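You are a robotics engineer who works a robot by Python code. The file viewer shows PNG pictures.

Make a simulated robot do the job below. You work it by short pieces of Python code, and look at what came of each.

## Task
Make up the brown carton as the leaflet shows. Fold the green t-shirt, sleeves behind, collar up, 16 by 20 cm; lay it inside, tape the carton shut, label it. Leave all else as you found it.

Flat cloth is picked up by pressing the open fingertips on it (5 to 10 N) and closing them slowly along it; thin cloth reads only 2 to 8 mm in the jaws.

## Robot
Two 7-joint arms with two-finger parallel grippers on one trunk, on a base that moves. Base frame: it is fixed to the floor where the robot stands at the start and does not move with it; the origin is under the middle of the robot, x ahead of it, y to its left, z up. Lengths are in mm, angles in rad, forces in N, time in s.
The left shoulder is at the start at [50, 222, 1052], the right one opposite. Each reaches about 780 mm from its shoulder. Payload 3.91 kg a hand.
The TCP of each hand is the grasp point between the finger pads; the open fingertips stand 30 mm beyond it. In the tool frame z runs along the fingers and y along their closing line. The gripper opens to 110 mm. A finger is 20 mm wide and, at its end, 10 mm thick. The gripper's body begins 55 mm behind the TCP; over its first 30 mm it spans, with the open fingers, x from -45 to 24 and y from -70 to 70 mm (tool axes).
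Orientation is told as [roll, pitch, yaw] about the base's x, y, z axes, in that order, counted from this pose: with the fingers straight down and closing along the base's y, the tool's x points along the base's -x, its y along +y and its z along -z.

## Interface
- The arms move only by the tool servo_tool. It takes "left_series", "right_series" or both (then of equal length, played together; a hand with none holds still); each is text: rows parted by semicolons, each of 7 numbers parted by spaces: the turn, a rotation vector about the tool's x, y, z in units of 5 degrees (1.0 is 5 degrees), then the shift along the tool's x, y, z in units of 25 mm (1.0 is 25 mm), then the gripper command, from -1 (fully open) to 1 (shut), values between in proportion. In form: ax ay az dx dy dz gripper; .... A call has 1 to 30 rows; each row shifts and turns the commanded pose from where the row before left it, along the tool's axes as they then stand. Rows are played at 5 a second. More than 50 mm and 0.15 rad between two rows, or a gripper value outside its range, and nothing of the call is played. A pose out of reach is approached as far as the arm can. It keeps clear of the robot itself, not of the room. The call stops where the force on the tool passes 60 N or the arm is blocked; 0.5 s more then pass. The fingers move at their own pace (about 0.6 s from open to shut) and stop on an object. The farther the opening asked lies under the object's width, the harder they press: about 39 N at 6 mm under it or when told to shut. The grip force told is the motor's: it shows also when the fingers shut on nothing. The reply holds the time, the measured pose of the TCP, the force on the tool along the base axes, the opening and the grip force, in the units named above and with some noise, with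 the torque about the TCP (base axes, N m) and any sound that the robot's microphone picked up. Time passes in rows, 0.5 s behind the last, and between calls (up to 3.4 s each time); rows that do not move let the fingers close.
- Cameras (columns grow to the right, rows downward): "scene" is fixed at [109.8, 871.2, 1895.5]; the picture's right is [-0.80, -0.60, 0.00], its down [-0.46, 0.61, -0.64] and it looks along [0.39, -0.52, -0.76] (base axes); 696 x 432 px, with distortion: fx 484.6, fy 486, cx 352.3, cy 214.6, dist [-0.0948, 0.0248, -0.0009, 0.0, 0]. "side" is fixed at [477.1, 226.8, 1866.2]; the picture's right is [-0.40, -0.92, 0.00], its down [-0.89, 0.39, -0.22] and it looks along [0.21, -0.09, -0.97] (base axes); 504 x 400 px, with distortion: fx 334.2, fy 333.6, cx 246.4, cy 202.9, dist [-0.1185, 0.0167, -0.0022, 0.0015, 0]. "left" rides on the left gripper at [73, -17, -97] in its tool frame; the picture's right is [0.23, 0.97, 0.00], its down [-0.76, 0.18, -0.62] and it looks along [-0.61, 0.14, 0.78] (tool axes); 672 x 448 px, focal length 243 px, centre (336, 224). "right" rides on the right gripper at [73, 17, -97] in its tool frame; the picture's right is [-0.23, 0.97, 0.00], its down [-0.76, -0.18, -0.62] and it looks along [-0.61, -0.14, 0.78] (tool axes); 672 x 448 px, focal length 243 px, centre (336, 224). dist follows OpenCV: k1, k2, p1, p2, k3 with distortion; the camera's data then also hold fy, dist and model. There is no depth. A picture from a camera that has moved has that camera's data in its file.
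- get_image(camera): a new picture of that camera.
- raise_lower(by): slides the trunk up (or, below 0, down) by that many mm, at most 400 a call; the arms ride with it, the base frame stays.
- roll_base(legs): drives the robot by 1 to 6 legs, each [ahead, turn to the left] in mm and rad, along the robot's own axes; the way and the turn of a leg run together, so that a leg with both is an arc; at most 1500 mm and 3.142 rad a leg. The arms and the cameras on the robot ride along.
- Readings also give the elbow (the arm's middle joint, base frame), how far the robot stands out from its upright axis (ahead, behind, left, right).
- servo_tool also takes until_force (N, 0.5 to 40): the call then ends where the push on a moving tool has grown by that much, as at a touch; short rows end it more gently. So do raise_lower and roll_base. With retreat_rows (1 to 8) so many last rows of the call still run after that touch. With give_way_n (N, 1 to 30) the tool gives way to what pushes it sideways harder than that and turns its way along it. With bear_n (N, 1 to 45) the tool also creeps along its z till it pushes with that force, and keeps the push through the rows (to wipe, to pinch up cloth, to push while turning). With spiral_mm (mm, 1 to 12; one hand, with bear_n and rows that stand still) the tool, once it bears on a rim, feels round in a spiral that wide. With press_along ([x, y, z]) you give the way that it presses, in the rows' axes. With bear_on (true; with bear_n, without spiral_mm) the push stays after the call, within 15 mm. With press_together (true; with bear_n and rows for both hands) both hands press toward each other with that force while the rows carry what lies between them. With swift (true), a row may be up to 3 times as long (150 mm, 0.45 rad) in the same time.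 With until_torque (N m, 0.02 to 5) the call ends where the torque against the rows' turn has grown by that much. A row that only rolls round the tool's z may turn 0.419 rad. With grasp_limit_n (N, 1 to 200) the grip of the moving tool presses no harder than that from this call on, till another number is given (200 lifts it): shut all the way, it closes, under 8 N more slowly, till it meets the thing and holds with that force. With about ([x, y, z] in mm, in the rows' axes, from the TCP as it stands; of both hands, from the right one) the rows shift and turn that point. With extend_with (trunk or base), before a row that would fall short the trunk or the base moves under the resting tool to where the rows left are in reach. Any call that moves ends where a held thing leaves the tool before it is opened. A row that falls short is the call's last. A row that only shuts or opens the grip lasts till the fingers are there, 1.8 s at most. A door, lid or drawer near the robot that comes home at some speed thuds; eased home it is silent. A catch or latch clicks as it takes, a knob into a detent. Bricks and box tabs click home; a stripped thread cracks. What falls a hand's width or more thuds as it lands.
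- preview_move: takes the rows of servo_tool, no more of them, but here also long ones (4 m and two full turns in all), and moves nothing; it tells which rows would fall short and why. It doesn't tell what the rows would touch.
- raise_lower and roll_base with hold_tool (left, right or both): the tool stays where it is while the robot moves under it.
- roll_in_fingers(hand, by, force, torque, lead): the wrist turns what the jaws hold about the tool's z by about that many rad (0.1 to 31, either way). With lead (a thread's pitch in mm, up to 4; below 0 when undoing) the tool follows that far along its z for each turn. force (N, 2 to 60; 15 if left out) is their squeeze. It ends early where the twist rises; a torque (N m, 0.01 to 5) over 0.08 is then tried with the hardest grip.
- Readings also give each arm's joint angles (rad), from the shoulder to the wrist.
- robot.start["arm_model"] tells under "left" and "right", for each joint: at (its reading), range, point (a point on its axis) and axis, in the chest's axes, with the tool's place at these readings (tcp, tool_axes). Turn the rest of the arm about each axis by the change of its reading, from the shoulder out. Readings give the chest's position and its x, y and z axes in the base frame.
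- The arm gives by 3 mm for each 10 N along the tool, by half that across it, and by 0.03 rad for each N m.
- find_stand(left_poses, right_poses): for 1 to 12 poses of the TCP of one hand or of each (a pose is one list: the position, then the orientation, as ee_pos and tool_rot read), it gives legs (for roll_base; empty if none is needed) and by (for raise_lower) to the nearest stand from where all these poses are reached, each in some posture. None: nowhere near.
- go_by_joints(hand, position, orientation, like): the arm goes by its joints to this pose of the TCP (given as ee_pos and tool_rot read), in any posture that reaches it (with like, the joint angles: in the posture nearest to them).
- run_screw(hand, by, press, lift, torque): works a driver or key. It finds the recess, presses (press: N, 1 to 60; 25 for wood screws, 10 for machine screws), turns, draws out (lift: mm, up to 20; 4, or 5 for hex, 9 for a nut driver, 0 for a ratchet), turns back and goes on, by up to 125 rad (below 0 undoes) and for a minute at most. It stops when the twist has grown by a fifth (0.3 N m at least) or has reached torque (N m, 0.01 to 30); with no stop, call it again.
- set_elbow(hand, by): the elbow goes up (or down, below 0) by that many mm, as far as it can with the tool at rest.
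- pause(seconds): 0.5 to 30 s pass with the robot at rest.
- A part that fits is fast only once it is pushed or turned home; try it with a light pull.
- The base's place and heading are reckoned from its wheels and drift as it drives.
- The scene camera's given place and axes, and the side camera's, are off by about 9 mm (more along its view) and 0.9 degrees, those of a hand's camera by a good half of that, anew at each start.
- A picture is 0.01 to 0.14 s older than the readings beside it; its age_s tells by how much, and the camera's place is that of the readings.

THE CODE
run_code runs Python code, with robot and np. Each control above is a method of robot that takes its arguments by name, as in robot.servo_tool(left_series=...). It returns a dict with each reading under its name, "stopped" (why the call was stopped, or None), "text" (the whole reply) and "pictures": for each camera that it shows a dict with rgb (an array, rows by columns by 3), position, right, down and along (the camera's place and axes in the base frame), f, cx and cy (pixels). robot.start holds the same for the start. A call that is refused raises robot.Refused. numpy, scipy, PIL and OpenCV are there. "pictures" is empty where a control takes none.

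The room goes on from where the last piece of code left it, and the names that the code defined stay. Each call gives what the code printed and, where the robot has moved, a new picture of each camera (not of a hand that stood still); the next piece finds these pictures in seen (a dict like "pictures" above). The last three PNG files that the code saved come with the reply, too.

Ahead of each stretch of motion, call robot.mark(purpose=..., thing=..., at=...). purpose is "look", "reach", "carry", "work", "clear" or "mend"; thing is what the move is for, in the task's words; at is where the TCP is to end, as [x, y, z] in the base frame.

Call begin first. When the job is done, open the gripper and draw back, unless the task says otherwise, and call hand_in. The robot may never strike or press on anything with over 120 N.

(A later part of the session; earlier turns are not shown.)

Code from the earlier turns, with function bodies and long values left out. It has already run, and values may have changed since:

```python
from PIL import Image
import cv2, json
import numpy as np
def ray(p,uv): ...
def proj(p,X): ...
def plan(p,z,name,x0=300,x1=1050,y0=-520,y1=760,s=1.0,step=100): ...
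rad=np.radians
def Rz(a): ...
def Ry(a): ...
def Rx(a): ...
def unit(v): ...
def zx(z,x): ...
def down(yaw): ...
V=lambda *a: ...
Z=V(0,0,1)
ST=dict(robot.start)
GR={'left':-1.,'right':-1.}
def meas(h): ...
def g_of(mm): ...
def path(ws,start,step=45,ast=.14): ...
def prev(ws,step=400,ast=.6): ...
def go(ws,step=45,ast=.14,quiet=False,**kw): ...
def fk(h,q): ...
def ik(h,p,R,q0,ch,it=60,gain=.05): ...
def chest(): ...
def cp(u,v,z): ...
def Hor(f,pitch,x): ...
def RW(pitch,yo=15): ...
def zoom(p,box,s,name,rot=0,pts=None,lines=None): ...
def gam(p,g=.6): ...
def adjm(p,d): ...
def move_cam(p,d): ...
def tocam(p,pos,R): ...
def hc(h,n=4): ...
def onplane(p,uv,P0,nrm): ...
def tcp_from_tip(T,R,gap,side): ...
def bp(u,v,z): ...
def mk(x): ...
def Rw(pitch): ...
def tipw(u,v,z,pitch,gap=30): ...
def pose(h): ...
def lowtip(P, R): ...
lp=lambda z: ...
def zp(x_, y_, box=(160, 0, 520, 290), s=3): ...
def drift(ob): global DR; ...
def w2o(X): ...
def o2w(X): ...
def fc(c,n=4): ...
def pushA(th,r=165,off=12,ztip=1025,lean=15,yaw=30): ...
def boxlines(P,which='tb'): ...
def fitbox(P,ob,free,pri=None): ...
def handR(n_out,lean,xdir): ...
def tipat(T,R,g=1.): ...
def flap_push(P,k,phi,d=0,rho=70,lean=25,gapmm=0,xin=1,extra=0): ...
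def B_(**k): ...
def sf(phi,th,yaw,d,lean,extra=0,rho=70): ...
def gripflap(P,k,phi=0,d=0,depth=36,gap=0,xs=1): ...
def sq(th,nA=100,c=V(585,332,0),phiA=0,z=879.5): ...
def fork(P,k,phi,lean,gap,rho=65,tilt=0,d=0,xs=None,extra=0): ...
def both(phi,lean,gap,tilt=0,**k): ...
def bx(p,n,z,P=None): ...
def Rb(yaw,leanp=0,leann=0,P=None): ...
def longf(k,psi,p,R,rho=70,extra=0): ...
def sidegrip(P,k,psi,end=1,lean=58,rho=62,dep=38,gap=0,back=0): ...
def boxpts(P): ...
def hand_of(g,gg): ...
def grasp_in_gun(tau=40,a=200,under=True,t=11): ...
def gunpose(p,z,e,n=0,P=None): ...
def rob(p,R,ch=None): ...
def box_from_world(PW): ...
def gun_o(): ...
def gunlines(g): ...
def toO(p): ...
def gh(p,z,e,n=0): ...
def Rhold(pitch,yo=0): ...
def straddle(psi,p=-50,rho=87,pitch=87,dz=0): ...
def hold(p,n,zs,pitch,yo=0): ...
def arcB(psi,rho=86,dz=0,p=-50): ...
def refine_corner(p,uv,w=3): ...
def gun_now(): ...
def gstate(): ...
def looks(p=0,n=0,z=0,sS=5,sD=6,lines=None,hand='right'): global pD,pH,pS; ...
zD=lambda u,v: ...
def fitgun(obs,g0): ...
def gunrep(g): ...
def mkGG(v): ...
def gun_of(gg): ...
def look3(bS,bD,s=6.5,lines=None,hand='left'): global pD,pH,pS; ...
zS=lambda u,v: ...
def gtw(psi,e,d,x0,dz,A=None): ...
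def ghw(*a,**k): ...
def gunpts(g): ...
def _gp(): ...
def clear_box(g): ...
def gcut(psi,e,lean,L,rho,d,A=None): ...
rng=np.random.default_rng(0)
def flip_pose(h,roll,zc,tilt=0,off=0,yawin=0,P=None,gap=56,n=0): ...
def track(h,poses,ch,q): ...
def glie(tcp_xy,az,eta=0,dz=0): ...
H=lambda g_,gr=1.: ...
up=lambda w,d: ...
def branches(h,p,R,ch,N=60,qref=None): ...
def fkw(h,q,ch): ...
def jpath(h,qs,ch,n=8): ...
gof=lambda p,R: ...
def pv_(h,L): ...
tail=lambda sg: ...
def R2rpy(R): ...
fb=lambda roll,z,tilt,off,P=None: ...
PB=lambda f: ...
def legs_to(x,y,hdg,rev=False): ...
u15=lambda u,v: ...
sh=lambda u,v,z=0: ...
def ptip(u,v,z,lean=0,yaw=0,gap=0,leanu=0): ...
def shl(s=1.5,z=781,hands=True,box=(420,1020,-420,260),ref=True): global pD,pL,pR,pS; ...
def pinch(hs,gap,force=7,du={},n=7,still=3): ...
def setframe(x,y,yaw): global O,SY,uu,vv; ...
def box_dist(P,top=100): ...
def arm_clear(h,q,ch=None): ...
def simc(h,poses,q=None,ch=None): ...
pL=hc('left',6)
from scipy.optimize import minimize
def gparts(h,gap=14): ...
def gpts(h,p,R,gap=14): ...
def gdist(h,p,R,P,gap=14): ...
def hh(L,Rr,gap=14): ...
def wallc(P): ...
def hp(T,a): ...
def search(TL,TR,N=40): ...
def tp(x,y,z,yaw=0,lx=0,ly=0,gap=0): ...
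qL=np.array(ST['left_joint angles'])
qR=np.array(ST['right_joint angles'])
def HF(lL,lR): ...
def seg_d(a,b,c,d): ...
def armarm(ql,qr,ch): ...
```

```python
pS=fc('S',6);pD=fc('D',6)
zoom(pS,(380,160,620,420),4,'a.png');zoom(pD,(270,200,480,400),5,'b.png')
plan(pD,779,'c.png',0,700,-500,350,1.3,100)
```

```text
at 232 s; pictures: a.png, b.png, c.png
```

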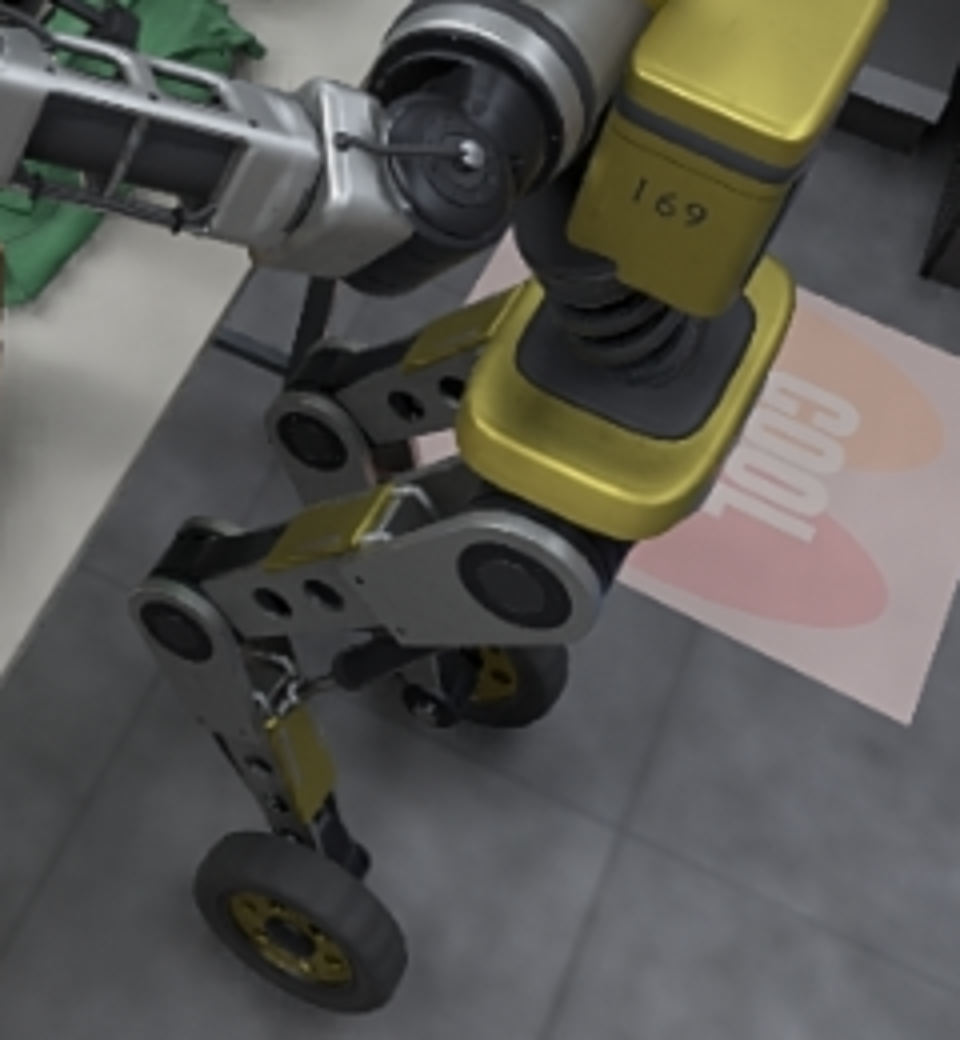

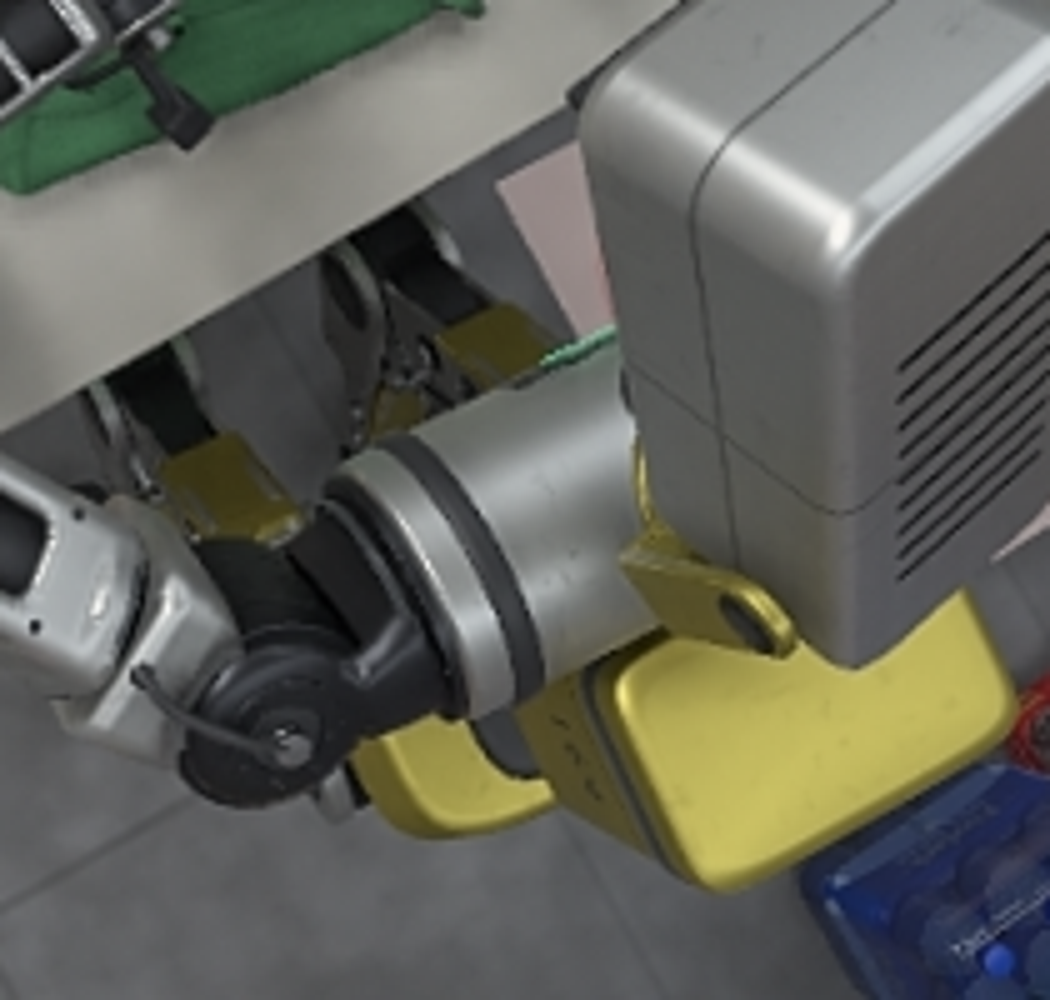

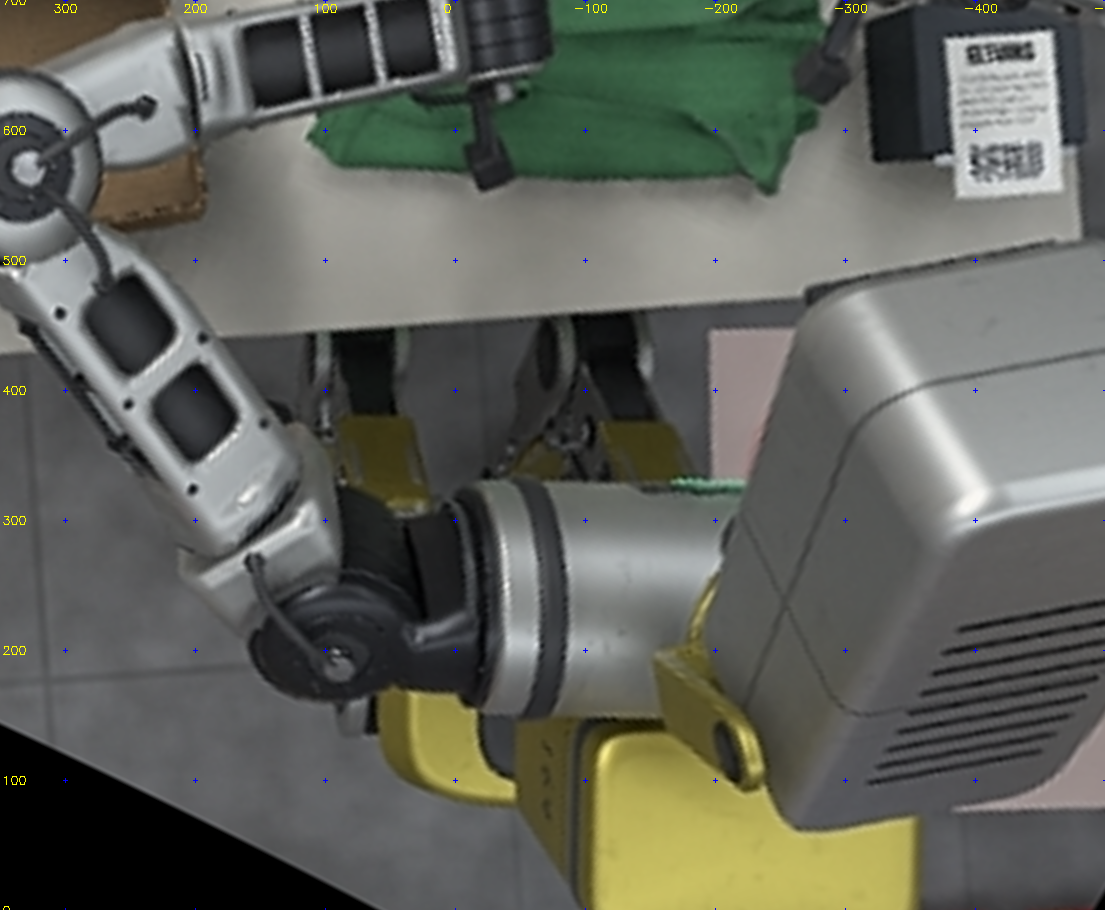

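```python
def HF(lL,lR,ye=-232,le=-8,yw=0):
    L=[tp(587,74,40,yw,lL),tp(587,74,5,yw,lL),tp(585,15,110,yw,lL),tp(583,-85,150,yw,lL),tp(581,-185,110,yw,lL,le/2),tp(580,ye,25,yw,lL,le)]
    Rr=[tp(720,66,40,yw,lR),tp(720,66,5,yw,lR),tp(718,10,110,yw,lR),tp(716,-85,150,yw,lR),tp(714,-180,110,yw,lR,le/2),tp(713,ye+8,25,yw,lR,le)]
    return L,Rr
for lL,lR in((20,4),(24,8),(28,12)):
    L,Rr=HF(lL,lR)
    print(lL,lR,'hh',round(hh(L[1],Rr[1],32)),round(hh(L[-1],Rr[-1],10)))
    print('  L',pv_('left',L));print('  R',pv_('right',Rr))
for hdg in(-1,1,3,5):
  for zc in (1104,):
    for lL,lR,le in((20,4,0),(24,8,0),(24,8,-8)):
        ch=(261,-90,zc,hdg);L,Rr=HF(lL,lR,le=le)
        wl,ql,el=track('left',L,ch,qL);wr,qr,er=track('right',Rr,ch,qR)
        print(hdg,zc,lL,lR,le,'worst',round(wl,1),round(wr,1),[armarm(a,b,ch) for a,b in zip(ql,qr)][1::2],np.round(ql[-1],2),np.round(qr[1 if len(qr)>1 else 0],2).tolist())
```

```text
20 4 hh 12 12
  L 6 rows: every row is in reach
  R 6 rows: right hand would fall short: row 1, 2, 3, 4 (row 1: the arm would meet the other arm; short by 70.0 mm and 0.017 rad; another posture of the arm reaches the last pose; wi
24 8 hh 8 8
  L 6 rows: left hand would fall short: row 1, 3 (row 1: joint 4 at its end (1 is at the shoulder); short by 12.0 mm and 0.035 rad; another posture of the arm reaches the last pose; 
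  R 6 rows: right hand would fall short: row 1, 2, 3 (row 1: the arm would meet the other arm; short by 100.0 mm and 0.0 rad; another posture of the arm reaches the last pose; with e
28 12 hh 4 4
  L 6 rows: left hand would fall short: row 1, 2, 3, 4 (row 1: joint 4 at its end (1 is at the shoulder); short by 23.0 mm and 0.07 rad; another posture of the arm reaches the last p
  R 6 rows: right hand would fall short: row 1, 2, 3 (row 1: the arm would meet the other arm; short by 108.0 mm and 0.017 rad; another posture of the arm reaches the last pose; with
-1 1104 20 4 0 worst 6.4 6.2 [] [ 1.4  1.  -1.8  2.5 -2.3  1.5 -1.5] [1.39, -0.38, -1.71, 0.76, -1.7, 1.37, -1.97]
-1 1104 24 8 0 worst 20.0 0.0 [] [ 1.4  1.  -1.8  2.5 -2.4  1.5 -1.5] [1.4, -0.36, -1.74, 0.87, -1.76, 1.34, -1.88]
-1 1104 24 8 -8 worst 20.0 0.0 [] [ 1.4  1.  -1.8  2.5 -2.4  1.5 -1.5] [1.4, -0.36, -1.74, 0.87, -1.76, 1.34, -1.88]
1 1104 20 4 0 worst 0.0 0.0 [(177, 12), (177, 12), (169, 12)] [ 1.6 -0.3 -1.9  1.7 -1.9  1.4 -1.1] [1.4, -0.33, -1.72, 0.83, -1.69, 1.37, -1.93]
1 1104 24 8 0 worst 10.6 0.0 [] [ 1.4  0.9 -1.8  2.5 -2.4  1.5 -1.5] [1.41, -0.31, -1.75, 0.93, -1.75, 1.34, -1.84]
1 1104 24 8 -8 worst 10.6 0.0 [] [ 1.4  0.9 -1.8  2.5 -2.4  1.5 -1.5] [1.41, -0.31, -1.75, 0.93, -1.75, 1.34, -1.84]
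3 1104 20 4 0 worst 0.0 0.0 [(179, 12), (178, 12), (171, 12)] [ 1.6 -0.3 -1.9  1.6 -1.9  1.4 -1.1] [1.42, -0.27, -1.73, 0.9, -1.68, 1.36, -1.89]
3 1104 24 8 0 worst 1.3 0.0 [] [ 1.4  0.9 -1.8  2.5 -2.4  1.5 -1.5] [1.43, -0.25, -1.75, 0.99, -1.75, 1.34, -1.8]
3 1104 24 8 -8 worst 1.3 0.0 [] [ 1.4  0.9 -1.8  2.5 -2.4  1.5 -1.5] [1.43, -0.25, -1.75, 0.99, -1.75, 1.34, -1.8]
5 1104 20 4 0 worst 0.0 0.0 [(181, 12), (180, 12), (172, 12)] [ 1.6 -0.4 -1.9  1.6 -1.9  1.4 -1.2] [1.43, -0.22, -1.74, 0.96, -1.68, 1.36, -1.85]
5 1104 24 8 0 worst 3.2 0.0 [(181, 8), (179, 8), (171, 6)] [ 1.6 -0.4 -1.9  1.6 -2.   1.4 -1.1] [1.44, -0.2, -1.76, 1.04, -1.74, 1.33, -1.77]
5 1104 24 8 -8 worst 35.6 0.0 [(181, 8), (179, 8), (153, -10)] [ 1.5 -0.4 -1.9  1.5 -2.   1.6 -1.2] [1.44, -0.2, -1.76, 1.04, -1.74, 1.33, -1.77]
at 232 s; pictures: scene, side
```

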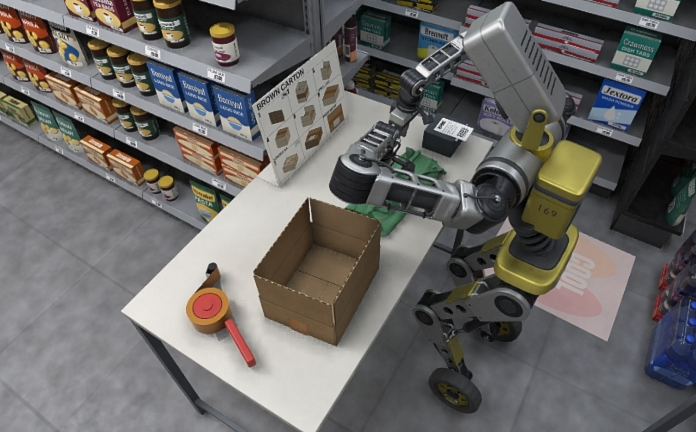

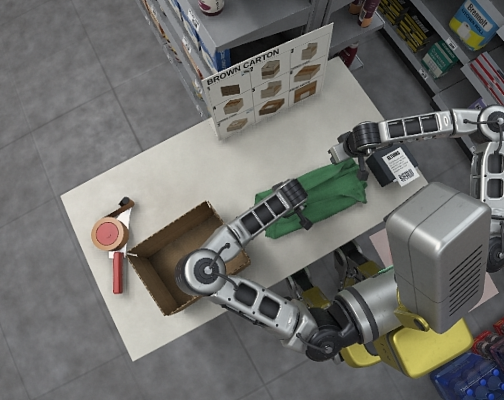

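```python
import re
pl,Rl=meas('left')
def probe(L):
    t=pv_('right',L);m=re.search(r'\(row.*?rad',t);return m.group(0) if m else t
for d in (150,130,120,110,100,80):
  for vl in (0,6,12):
    R=Rx(vl)@Rl;T=pl+30*Rl[:,2]+V(0,-d,0);w=(T-30*R[:,2],R,g_of(32))
    print(d,vl,round(hh((pl,Rl),w,32)),probe([(w[0]+V(0,-40,0),R,g_of(32)),w]))
```

```text
150 0 40 2 rows: every row is in reach
150 6 49 2 rows: every row is in reach
150 12 58 2 rows: every row is in reach
130 0 20 2 rows: every row is in reach
130 6 29 2 rows: every row is in reach
130 12 38 2 rows: every row is in reach
120 0 10 2 rows: every row is in reach
120 6 19 2 rows: every row is in reach
120 12 28 2 rows: every row is in reach
110 0 0 2 rows: every row is in reach
110 6 9 2 rows: every row is in reach
110 12 18 2 rows: every row is in reach
100 0 -10 2 rows: every row is in reach
100 6 -1 2 rows: every row is in reach
100 12 8 2 rows: every row is in reach
80 0 -20 2 rows: every row is in reach
80 6 -17 2 rows: every row is in reach
80 12 -10 2 rows: every row is in reach
at 232 s; pictures: scene, side
```

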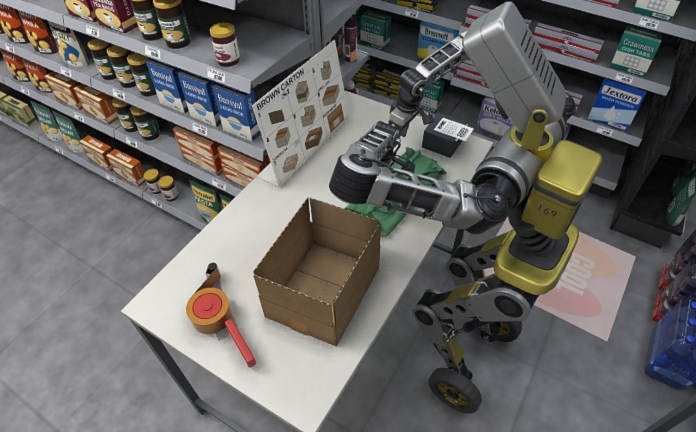

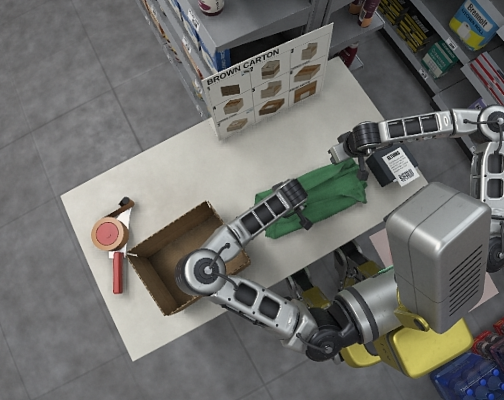

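```python
def glines(h,p,R,gap=14):
    Ls=[]
    for c,e,Q in gparts(h,gap):
        C=lambda a,b,d:(Q@(V(a,b,d)*e)+c)@R.T+p
        Ls+=[[C(-1,-1,s),C(1,-1,s),C(1,1,s),C(-1,1,s),C(-1,-1,s)] for s in(-1,1)]+[[C(a,b,-1),C(a,b,1)] for a in(-1,1) for b in(-1,1)]
    return Ls
pr,Rr_=meas('right')
c=proj(pD,pr-80*Rr_[:,2])[0].astype(int);zoom(pD,(c[0]-40,c[1]-35,c[0]+40,c[1]+35),10,'t1.png',lines=glines('right',pr,Rr_,32));zoom(pD,(c[0]-40,c[1]-35,c[0]+40,c[1]+35),10,'t2.png')
Image.fromarray(np.hstack([np.array(Image.open(n)) for n in('t1.png','t2.png')])).save('a.png')
c=proj(pS,pr-80*Rr_[:,2])[0].astype(int);zoom(pS,(c[0]-45,c[1]-45,c[0]+45,c[1]+45),9,'t1.png',lines=glines('right',pr,Rr_,32));zoom(pS,(c[0]-45,c[1]-45,c[0]+45,c[1]+45),9,'t2.png')
Image.fromarray(np.hstack([np.array(Image.open(n)) for n in('t1.png','t2.png')])).save('b.png')
zoom(pL,(0,100,672,448),2,'c.png',lines=glines('left',*meas('left'),32)[:18])
for uv in((130,244),(537,298),(62,322),(580,370)):
    o,v=ray(pL,uv);o=(o-pl)@Rl;v=v@Rl
    print(uv,'on z=-55',np.round(o+v*(-55-o[2])/v[2]),'on x=24',np.round(o+v*(24-o[0])/v[0]))
```

```text
(130, 244) on z=-55 [ 21. -55. -55.] on x=24 [ 24. -53. -57.]
(537, 298) on z=-55 [ 23.  57. -55.] on x=24 [ 24.  55. -56.]
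(62, 322) on z=-55 [-21. -86. -55.] on x=24 [ 24. -52. -76.]
(580, 370) on z=-55 [-18. 113. -55.] on x=24 [ 24.  52. -75.]
at 232 s; pictures: t2.png, b.png, c.png
```

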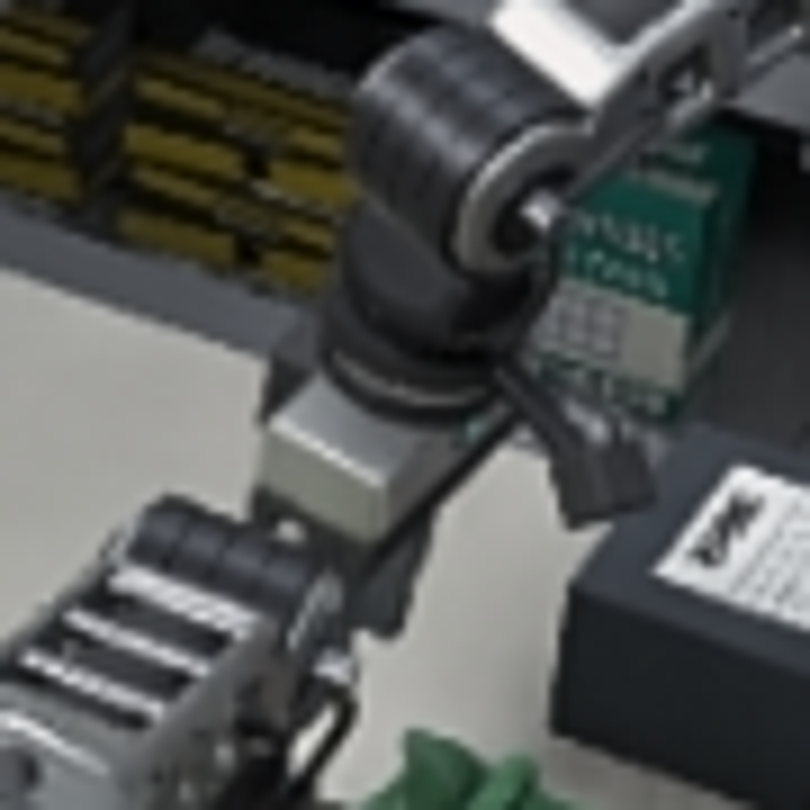

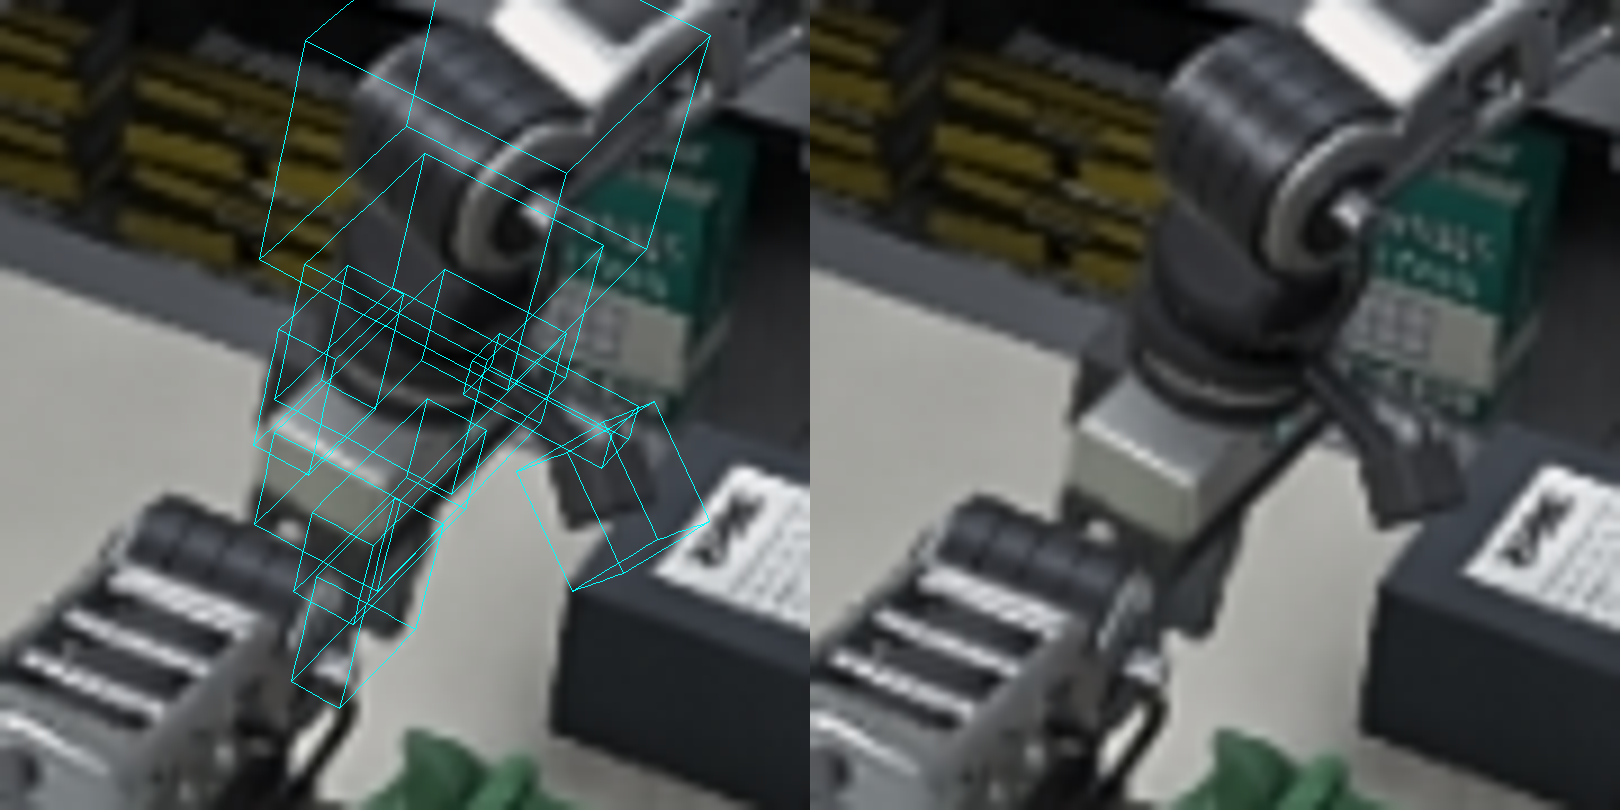

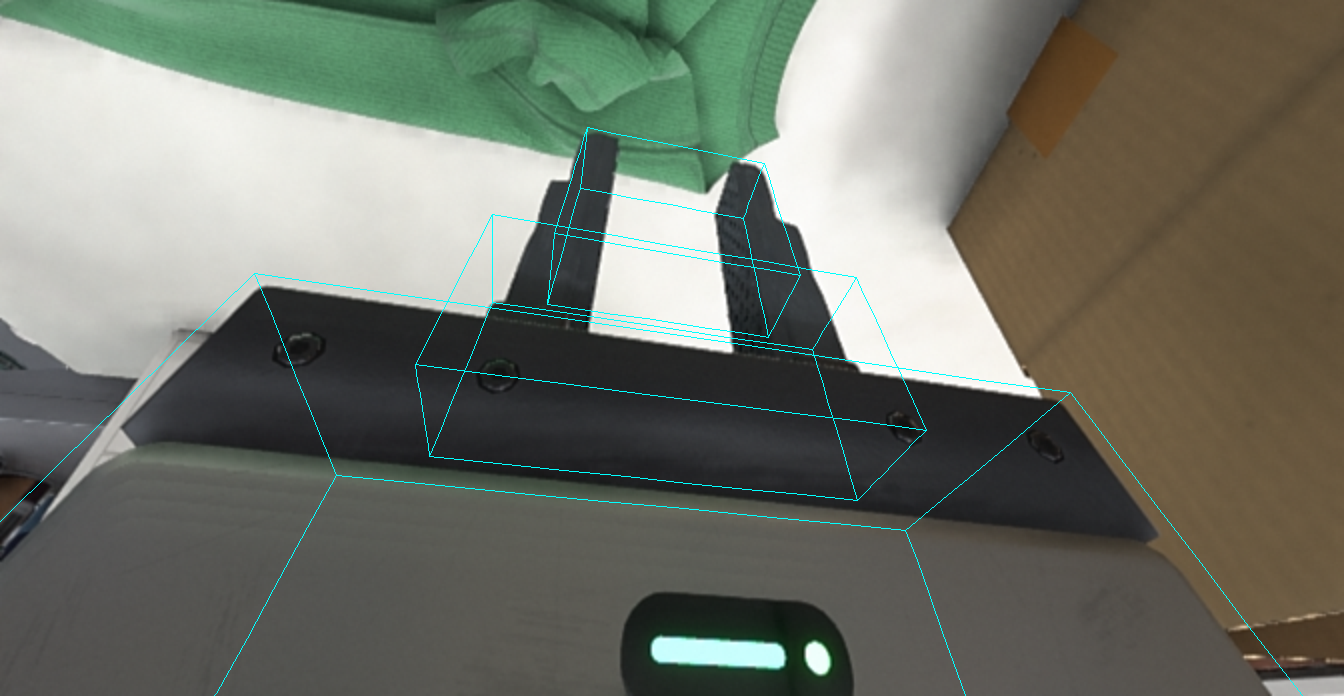

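```python
def gparts(h,gap=14):
    s=-17 if h=='left' else 17
    I=np.eye(3);Rc=zx(V(-.61,-.14*np.sign(s),.78),V(.76,.18*np.sign(s),.62));C=V(73,s,-97)
    a=V(32,s*.45,-118);b=C-14*Rc[:,2];Rs=zx(b-a,Z);Q=Rz(45)
    return [(V(0,0,5),V(10,gap/2+10,25),I),(V(0,0,-38),V(11,gap/2+18,18),I),(V(0,0,-79),V(23,54.5,24),I),(V(-34,0,-80),V(11,22,22),I),(V(0,0,-128),V(36,15,26),I),(V(0,0,-128),V(15,36,26),I),(V(0,0,-128),V(27,27,26),I),
            (C-10*Rc[:,2],V(14,14,17),Rc),((a+b)/2,V(6,7,np.linalg.norm(b-a)/2),Rs),(V(0,0,-188),V(36,36,32),I)]
c=proj(pS,pr-80*Rr_[:,2])[0].astype(int);zoom(pS,(c[0]-45,c[1]-45,c[0]+45,c[1]+45),9,'t1.png',lines=glines('right',pr,Rr_,32))
c=proj(pD,pr-80*Rr_[:,2])[0].astype(int);zoom(pD,(c[0]-40,c[1]-40,c[0]+41,c[1]+41),10,'t2.png',lines=glines('right',pr,Rr_,32))
Image.fromarray(np.hstack([np.array(Image.open(n)) for n in('t1.png','t2.png')])).save('a.png')
def search(TL,TR,N=40):
    out=[]
    for k in range(N):
        def f(a):
            L=hp(TL,a[:3]);Rr=hp(TR,a[3:])
            return -min(hh(L,Rr),wallc(gpts('left',*L)),wallc(gpts('right',*Rr)))+200*max(0,np.hypot(*a[1:3])-.75)+200*max(0,np.hypot(*a[4:6])-.75)
        a0=np.r_[rng.uniform(-np.pi,np.pi),rng.normal(.2,.2),rng.normal(0,.1),rng.uniform(-np.pi,np.pi),rng.normal(.2,.2),rng.normal(0,.1)]
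        s=minimize(f,a0,method='Nelder-Mead',options=dict(maxfev=400,initial_simplex=np.r_[[a0],a0+np.eye(6)*.25]))
        out.append((float(round(-s.fun,1)),((np.degrees(s.x)+180)%360-180).round().tolist()))
    out.sort(reverse=True);return out[:7]
for nn in (42,52):
    print('lengthwise',nn);[print(o) for o in search((-nn,85,16),(nn,85,16),45)]
```

```text
lengthwise 42
(7.5, [51.0, 43.0, 4.0, -3.0, 12.0, 2.0])
(4.1, [124.0, 34.0, 3.0, 0.0, 10.0, 4.0])
(2.4, [-124.0, 41.0, 2.0, -28.0, 16.0, 2.0])
(1.9, [-67.0, 33.0, 6.0, 4.0, 9.0, 4.0])
(1.8, [-172.0, 10.0, -4.0, 136.0, 30.0, -6.0])
(0.5, [78.0, 43.0, 1.0, 126.0, 5.0, -0.0])
(0.3, [66.0, 43.0, 4.0, 17.0, 10.0, -10.0])
lengthwise 52
(7.6, [176.0, 12.0, 4.0, 129.0, 41.0, -11.0])
(6.9, [180.0, 11.0, 3.0, 37.0, 42.0, -8.0])
(6.7, [-174.0, 12.0, 4.0, 31.0, 42.0, -6.0])
(4.4, [-179.0, 10.0, 1.0, -104.0, 42.0, -10.0])
(2.9, [179.0, 15.0, 0.0, -110.0, 38.0, -9.0])
(2.3, [174.0, 15.0, 1.0, -115.0, 38.0, -11.0])
(1.1, [89.0, 2.0, 5.0, -100.0, 39.0, -7.0])
at 232 s; pictures: t1.png, t2.png, a.png
```

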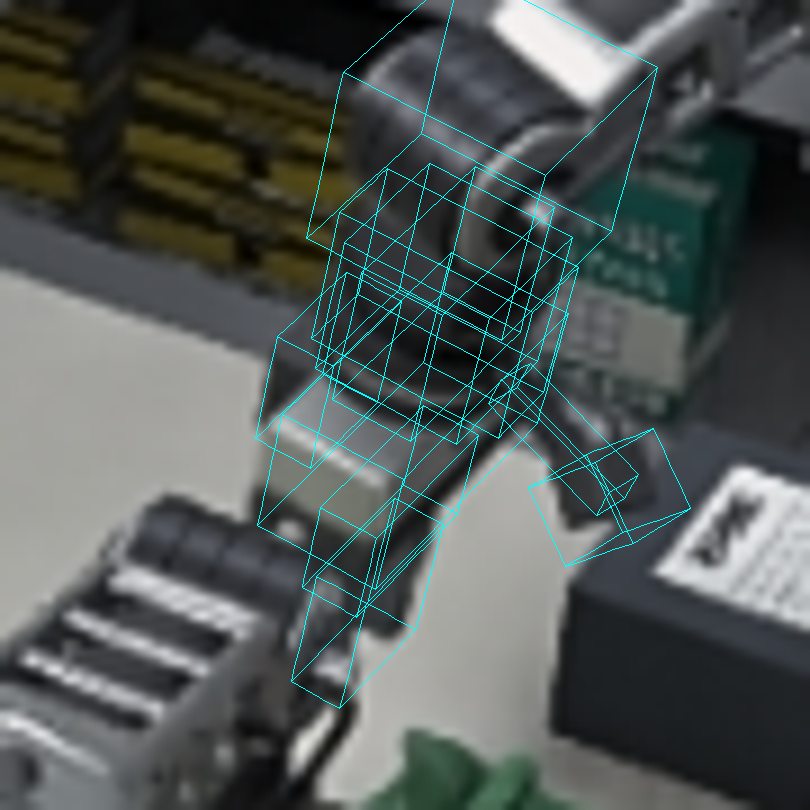

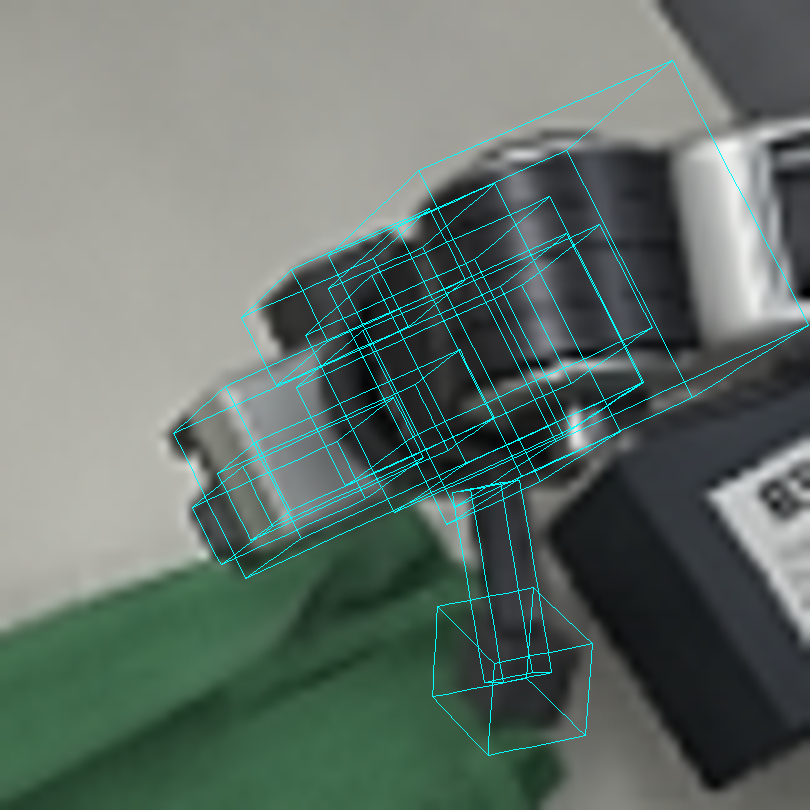

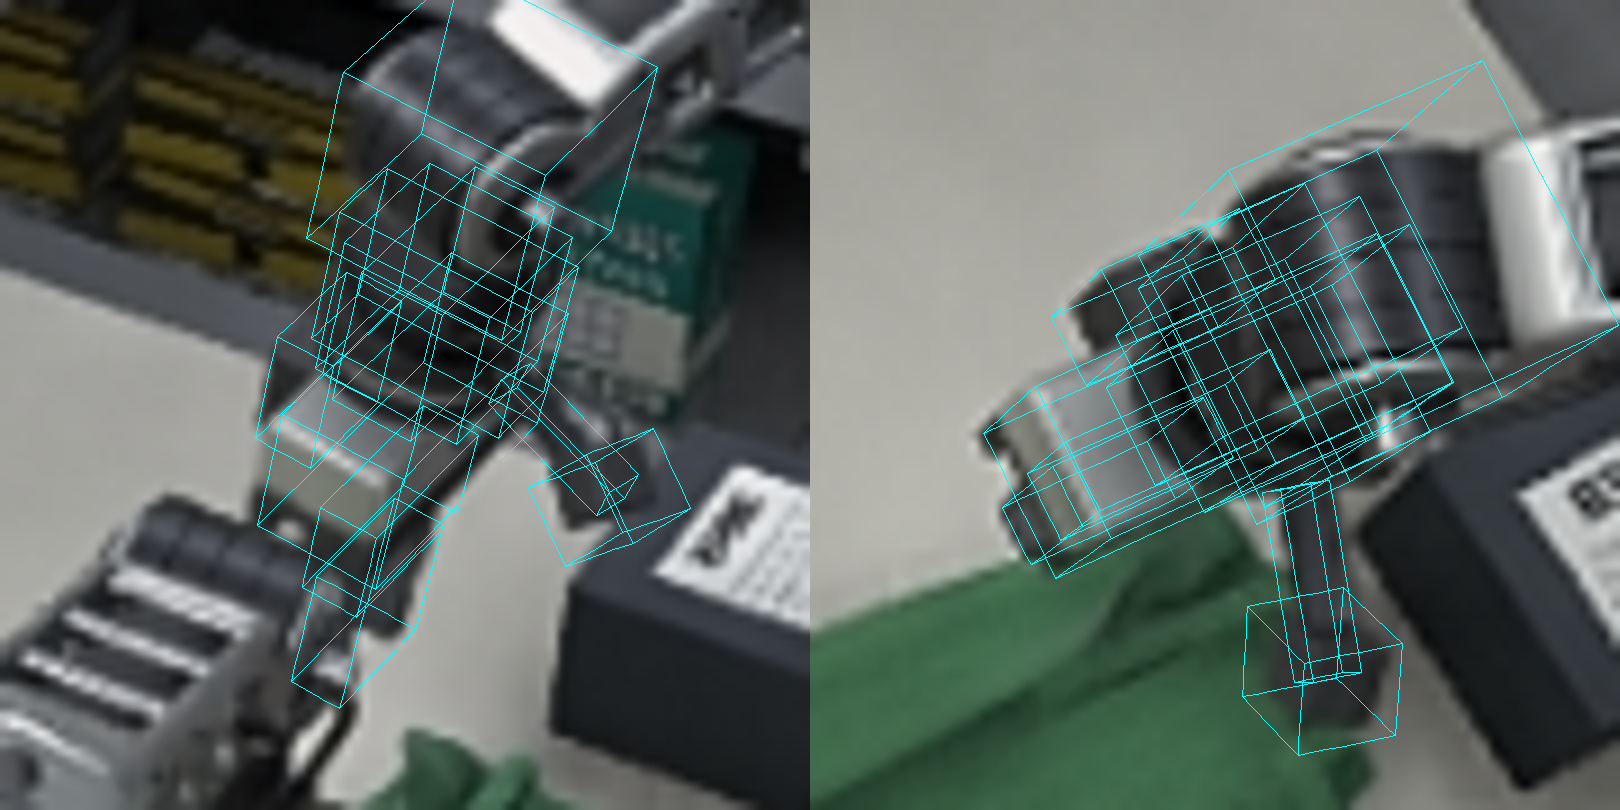

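```python
for lL,lR in((16,4),(18,7),(20,9)):
    L,Rr=HF(lL,lR,le=-4)
    print(lL,lR,'hh',round(hh(L[1],Rr[1],32)),round(hh(L[-1],Rr[-1],10)))
    prev([dict(left=tp(575,74,70,0,lL),right=tp(730,-60,90,0,lR))]+[dict(left=a,right=b) for a,b in zip(L,Rr)])
```

```text
16 4 hh 11 11
7 rows: left hand would fall short: row 1 (row 1: joint 4 at its end (1 is at the shoulder); short by 7.0 mm and 0.017 rad; another posture of the arm reaches the last pose; with extend_with the robot looks for a place from which the rows are in reach)
18 7 hh 7 7
7 rows: left hand would fall short: row 1, 2 (row 1: joint 4 at its end (1 is at the shoulder); short by 12.0 mm and 0.017 rad; another posture of the arm reaches the last pose; with extend_with the robot looks for a place from which the rows are in reach)
20 9 hh 5 5
7 rows: left hand would fall short: row 1, 2 (row 1: joint 4 at its end (1 is at the shoulder); short by 18.0 mm and 0.035 rad; another posture of the arm reaches the last pose; with extend_with the robot looks for a place from which the rows are in reach)
at 232 s; pictures: scene, side
```

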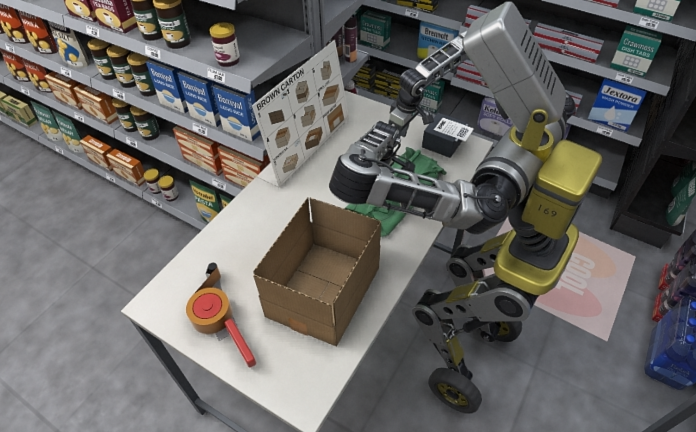

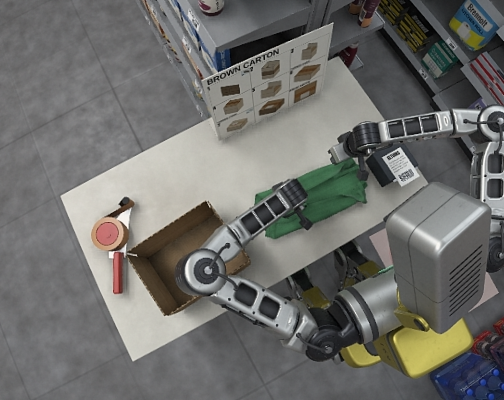

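```python
def chk(ws,gap=32,step=30):
    hs=('left','right');st={h:(*pose(h),GR[h]) for h in hs};ps=path(ws,st,step,.15);q={h:np.array(ST[h+'_joint angles']) for h in hs};ch=chest();o=[]
    for i in range(len(ps['left'])):
        for h in hs: q[h],e,ea,el=ik(h,*ps[h][i][:2],q[h],ch,10,0.)
        o.append((hh(ps['left'][i],ps['right'][i],gap),armarm(q['left'],q['right'],ch)[0],arm_clear('left',q['left'],ch),arm_clear('right',q['right'],ch)))
    return np.min(o,0).round()
ws=[dict(left=tp(597,72,62,0,15,0,32),right=tp(728,-40,75,0,3,0,32)),dict(left=tp(587,74,42,0,16,0,32),right=tp(721,66,42,0,3,0,32))]
print(chk(ws))
robot.mark(purpose='reach',thing='green t-shirt (shoulders)',at=[587,74,812])
r=go(ws,step=40)
print(arm_clear('left',np.array(ST['left_joint angles'])))
pL=hc('left',6);pR=hc('right',6)
def tipmarks(im,box,s,hs=('left','right'),gap=32):
    x0,x1,y0,y1=box
    for h in hs:
        p,R=meas(h);T=p+30*R[:,2];ex=unit(R[:,0]*V(1,1,0));ey=unit(R[:,1]*V(1,1,0))
        for sg in(-1,1):
            P=[T+ex*a+ey*sg*b for a,b in((-10,gap/2),(10,gap/2),(10,gap/2+10),(-10,gap/2+10))]
            cv2.polylines(im,[np.array([[int((y1-q[1])*s),int((x1-q[0])*s)] for q in P])],True,(255,0,0),1)
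    return im
def hplan(box,s,z=783,gap=32,name='a.png'):
    ims=[tipmarks(plan(p,z,None,*box,s,20),box,s,gap=gap) for p in(pL,pR)]
    Image.fromarray(np.hstack(ims)).save(name)
hplan((540,760,-20,140),4)
```

```text
[ 14. 177.  54. 134.]
t 234.3 stopped: None base [260.0, -91.8, -0.02] chest [261.1, -90.0, 1104.2]
left [578.4  73.7 849.5] rpy [  0.4 -16.2  -0.2] F [-0.2  0.2  1.8] M [-0.15, 0.15, 0.06] gap 31.9 gf 0.0 q [1.86, 0.82, -2.22, 2.47, -2.1, 1.2, -1.37] elb [528.0, 334.0, 1154.0]
right [719.4  65.  850.5] rpy [-0.3 -3.  -0.2] F [ 0.8  0.9 -0.2] M [-0.01, 0.02, -0.07] gap 31.9 gf 0.1 q [1.59, -0.41, -1.92, 0.78, -1.36, 1.32, -1.98] elb [575.0, -181.0, 1102.0]
  >> left joints allow a turn about the tool's z of: [1.745, -4.712] | right joints allow a turn about the tool's z of: [4.887, -0.873] | stops so far: 1
  rows 7 / 7 err {'left': [0.6, 0.4], 'right': [1.1, 0.3]}
49
at 234 s; pictures: scene, right, left, side, a.png
```

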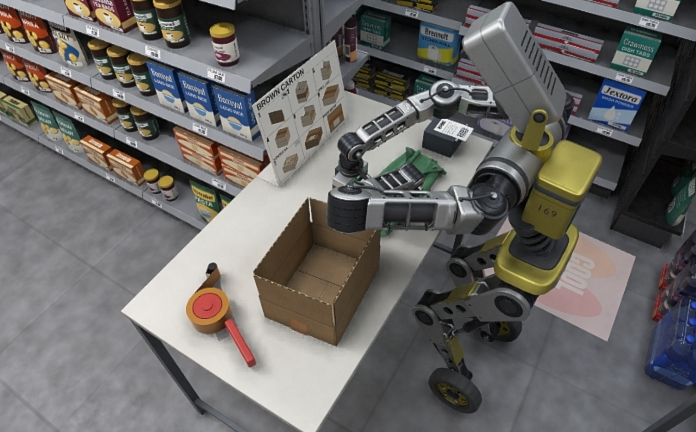

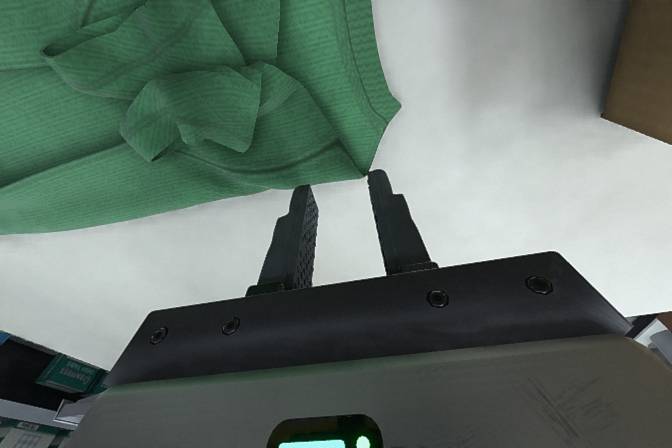

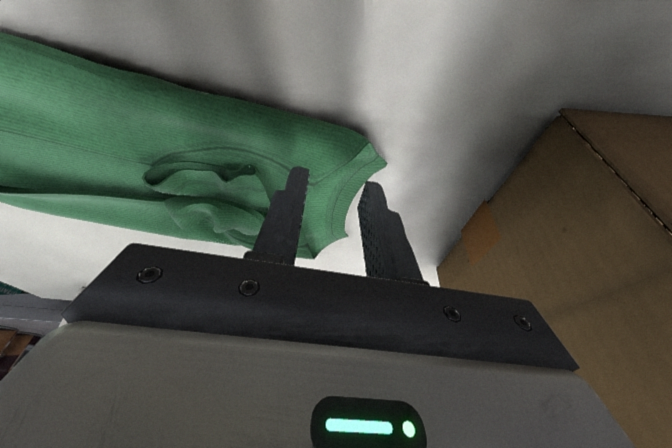

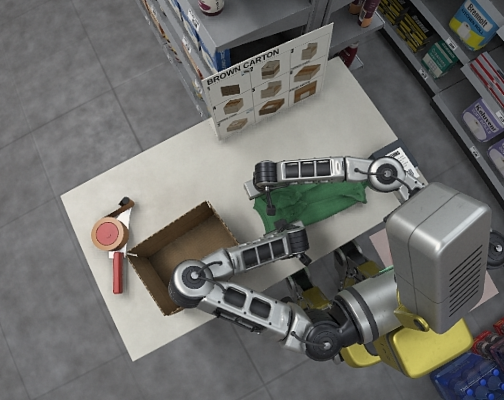

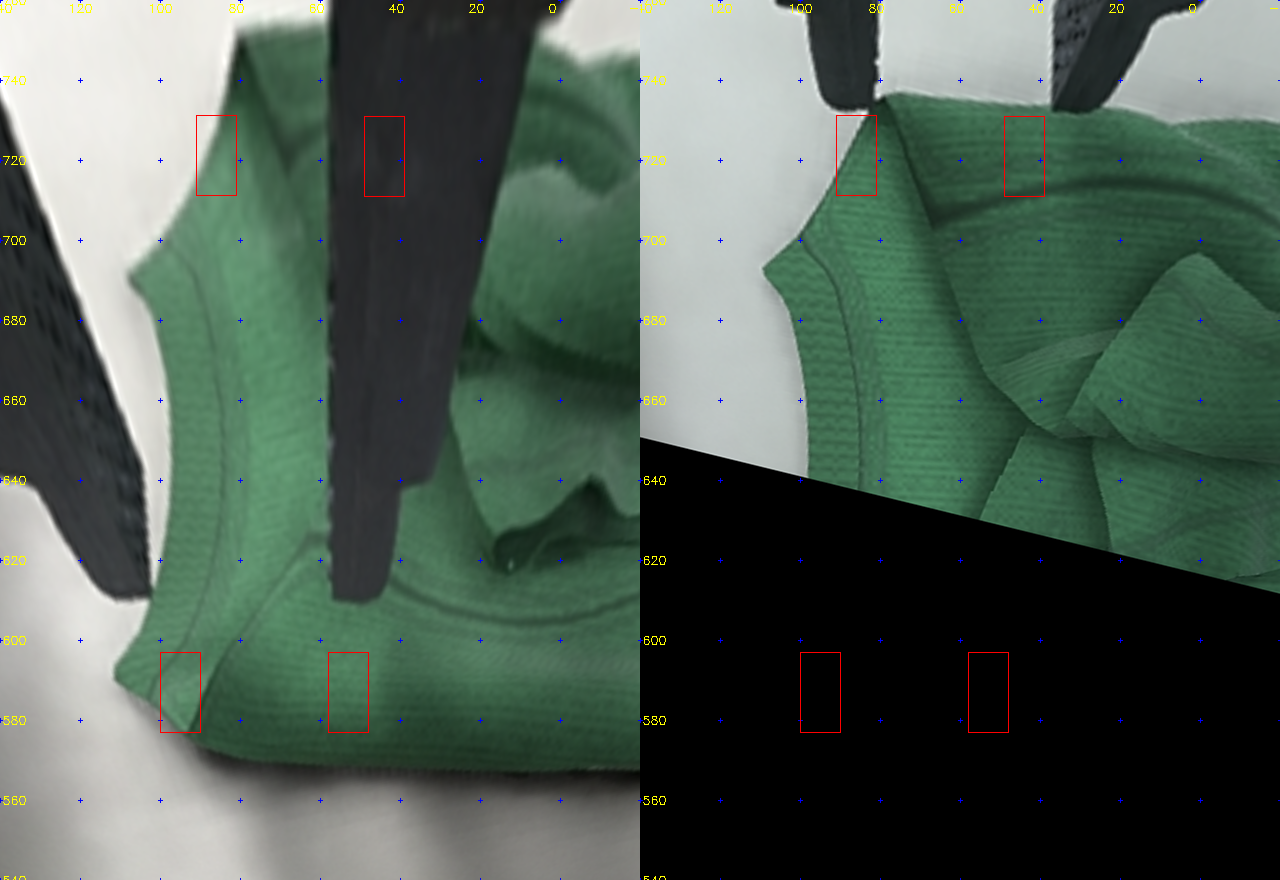

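```python
r=go([dict(left=tp(587,73,12,0,16,2,32),right=tp(719,62,10,0,3,1.5,32))],step=20,quiet=True)
robot.mark(purpose='work',thing='green t-shirt (pinch up the shoulders)',at=[579,73,815])
r=pinch(('left','right'),32,7)
pL=hc('left',4);pR=hc('right',4)
zoom(pL,(200,80,480,280),3,'t1.png');zoom(pR,(200,80,480,280),3,'t2.png')
Image.fromarray(np.hstack([np.array(Image.open(n)) for n in('t1.png','t2.png')])).save('a.png')
import os
os.remove('t1.png');os.remove('t2.png')
```

```text
t 243.1 stopped: None base [260.0, -91.8, -0.02] chest [260.3, -90.0, 1103.6]
left [580.6  73.7 814.7] rpy [ -2.5 -16.    0.7] F [-0.5  0.3  7.5] M [-0.2, 0.26, -0.01] gap 3.0 gf 11.7 q [1.7, 0.87, -2.2, 2.42, -2.25, 1.15, -1.39] elb [524.0, 344.0, 1117.0]
right [717.8  62.9 814.3] rpy [-1.4 -3.   0.3] F [ 0.4 -0.3  7. ] M [-0.07, -0.08, -0.18] gap 4.6 gf 8.2 q [1.42, -0.42, -1.78, 0.72, -1.6, 1.37, -2.0] elb [570.0, -179.0, 1061.0]
  >> left joints allow a turn about the tool's z of: [1.745, -4.712] | right joints allow a turn about the tool's z of: [5.061, -0.873] | stops so far: 1
at 243 s; pictures: scene, right, left, side, a.png
```

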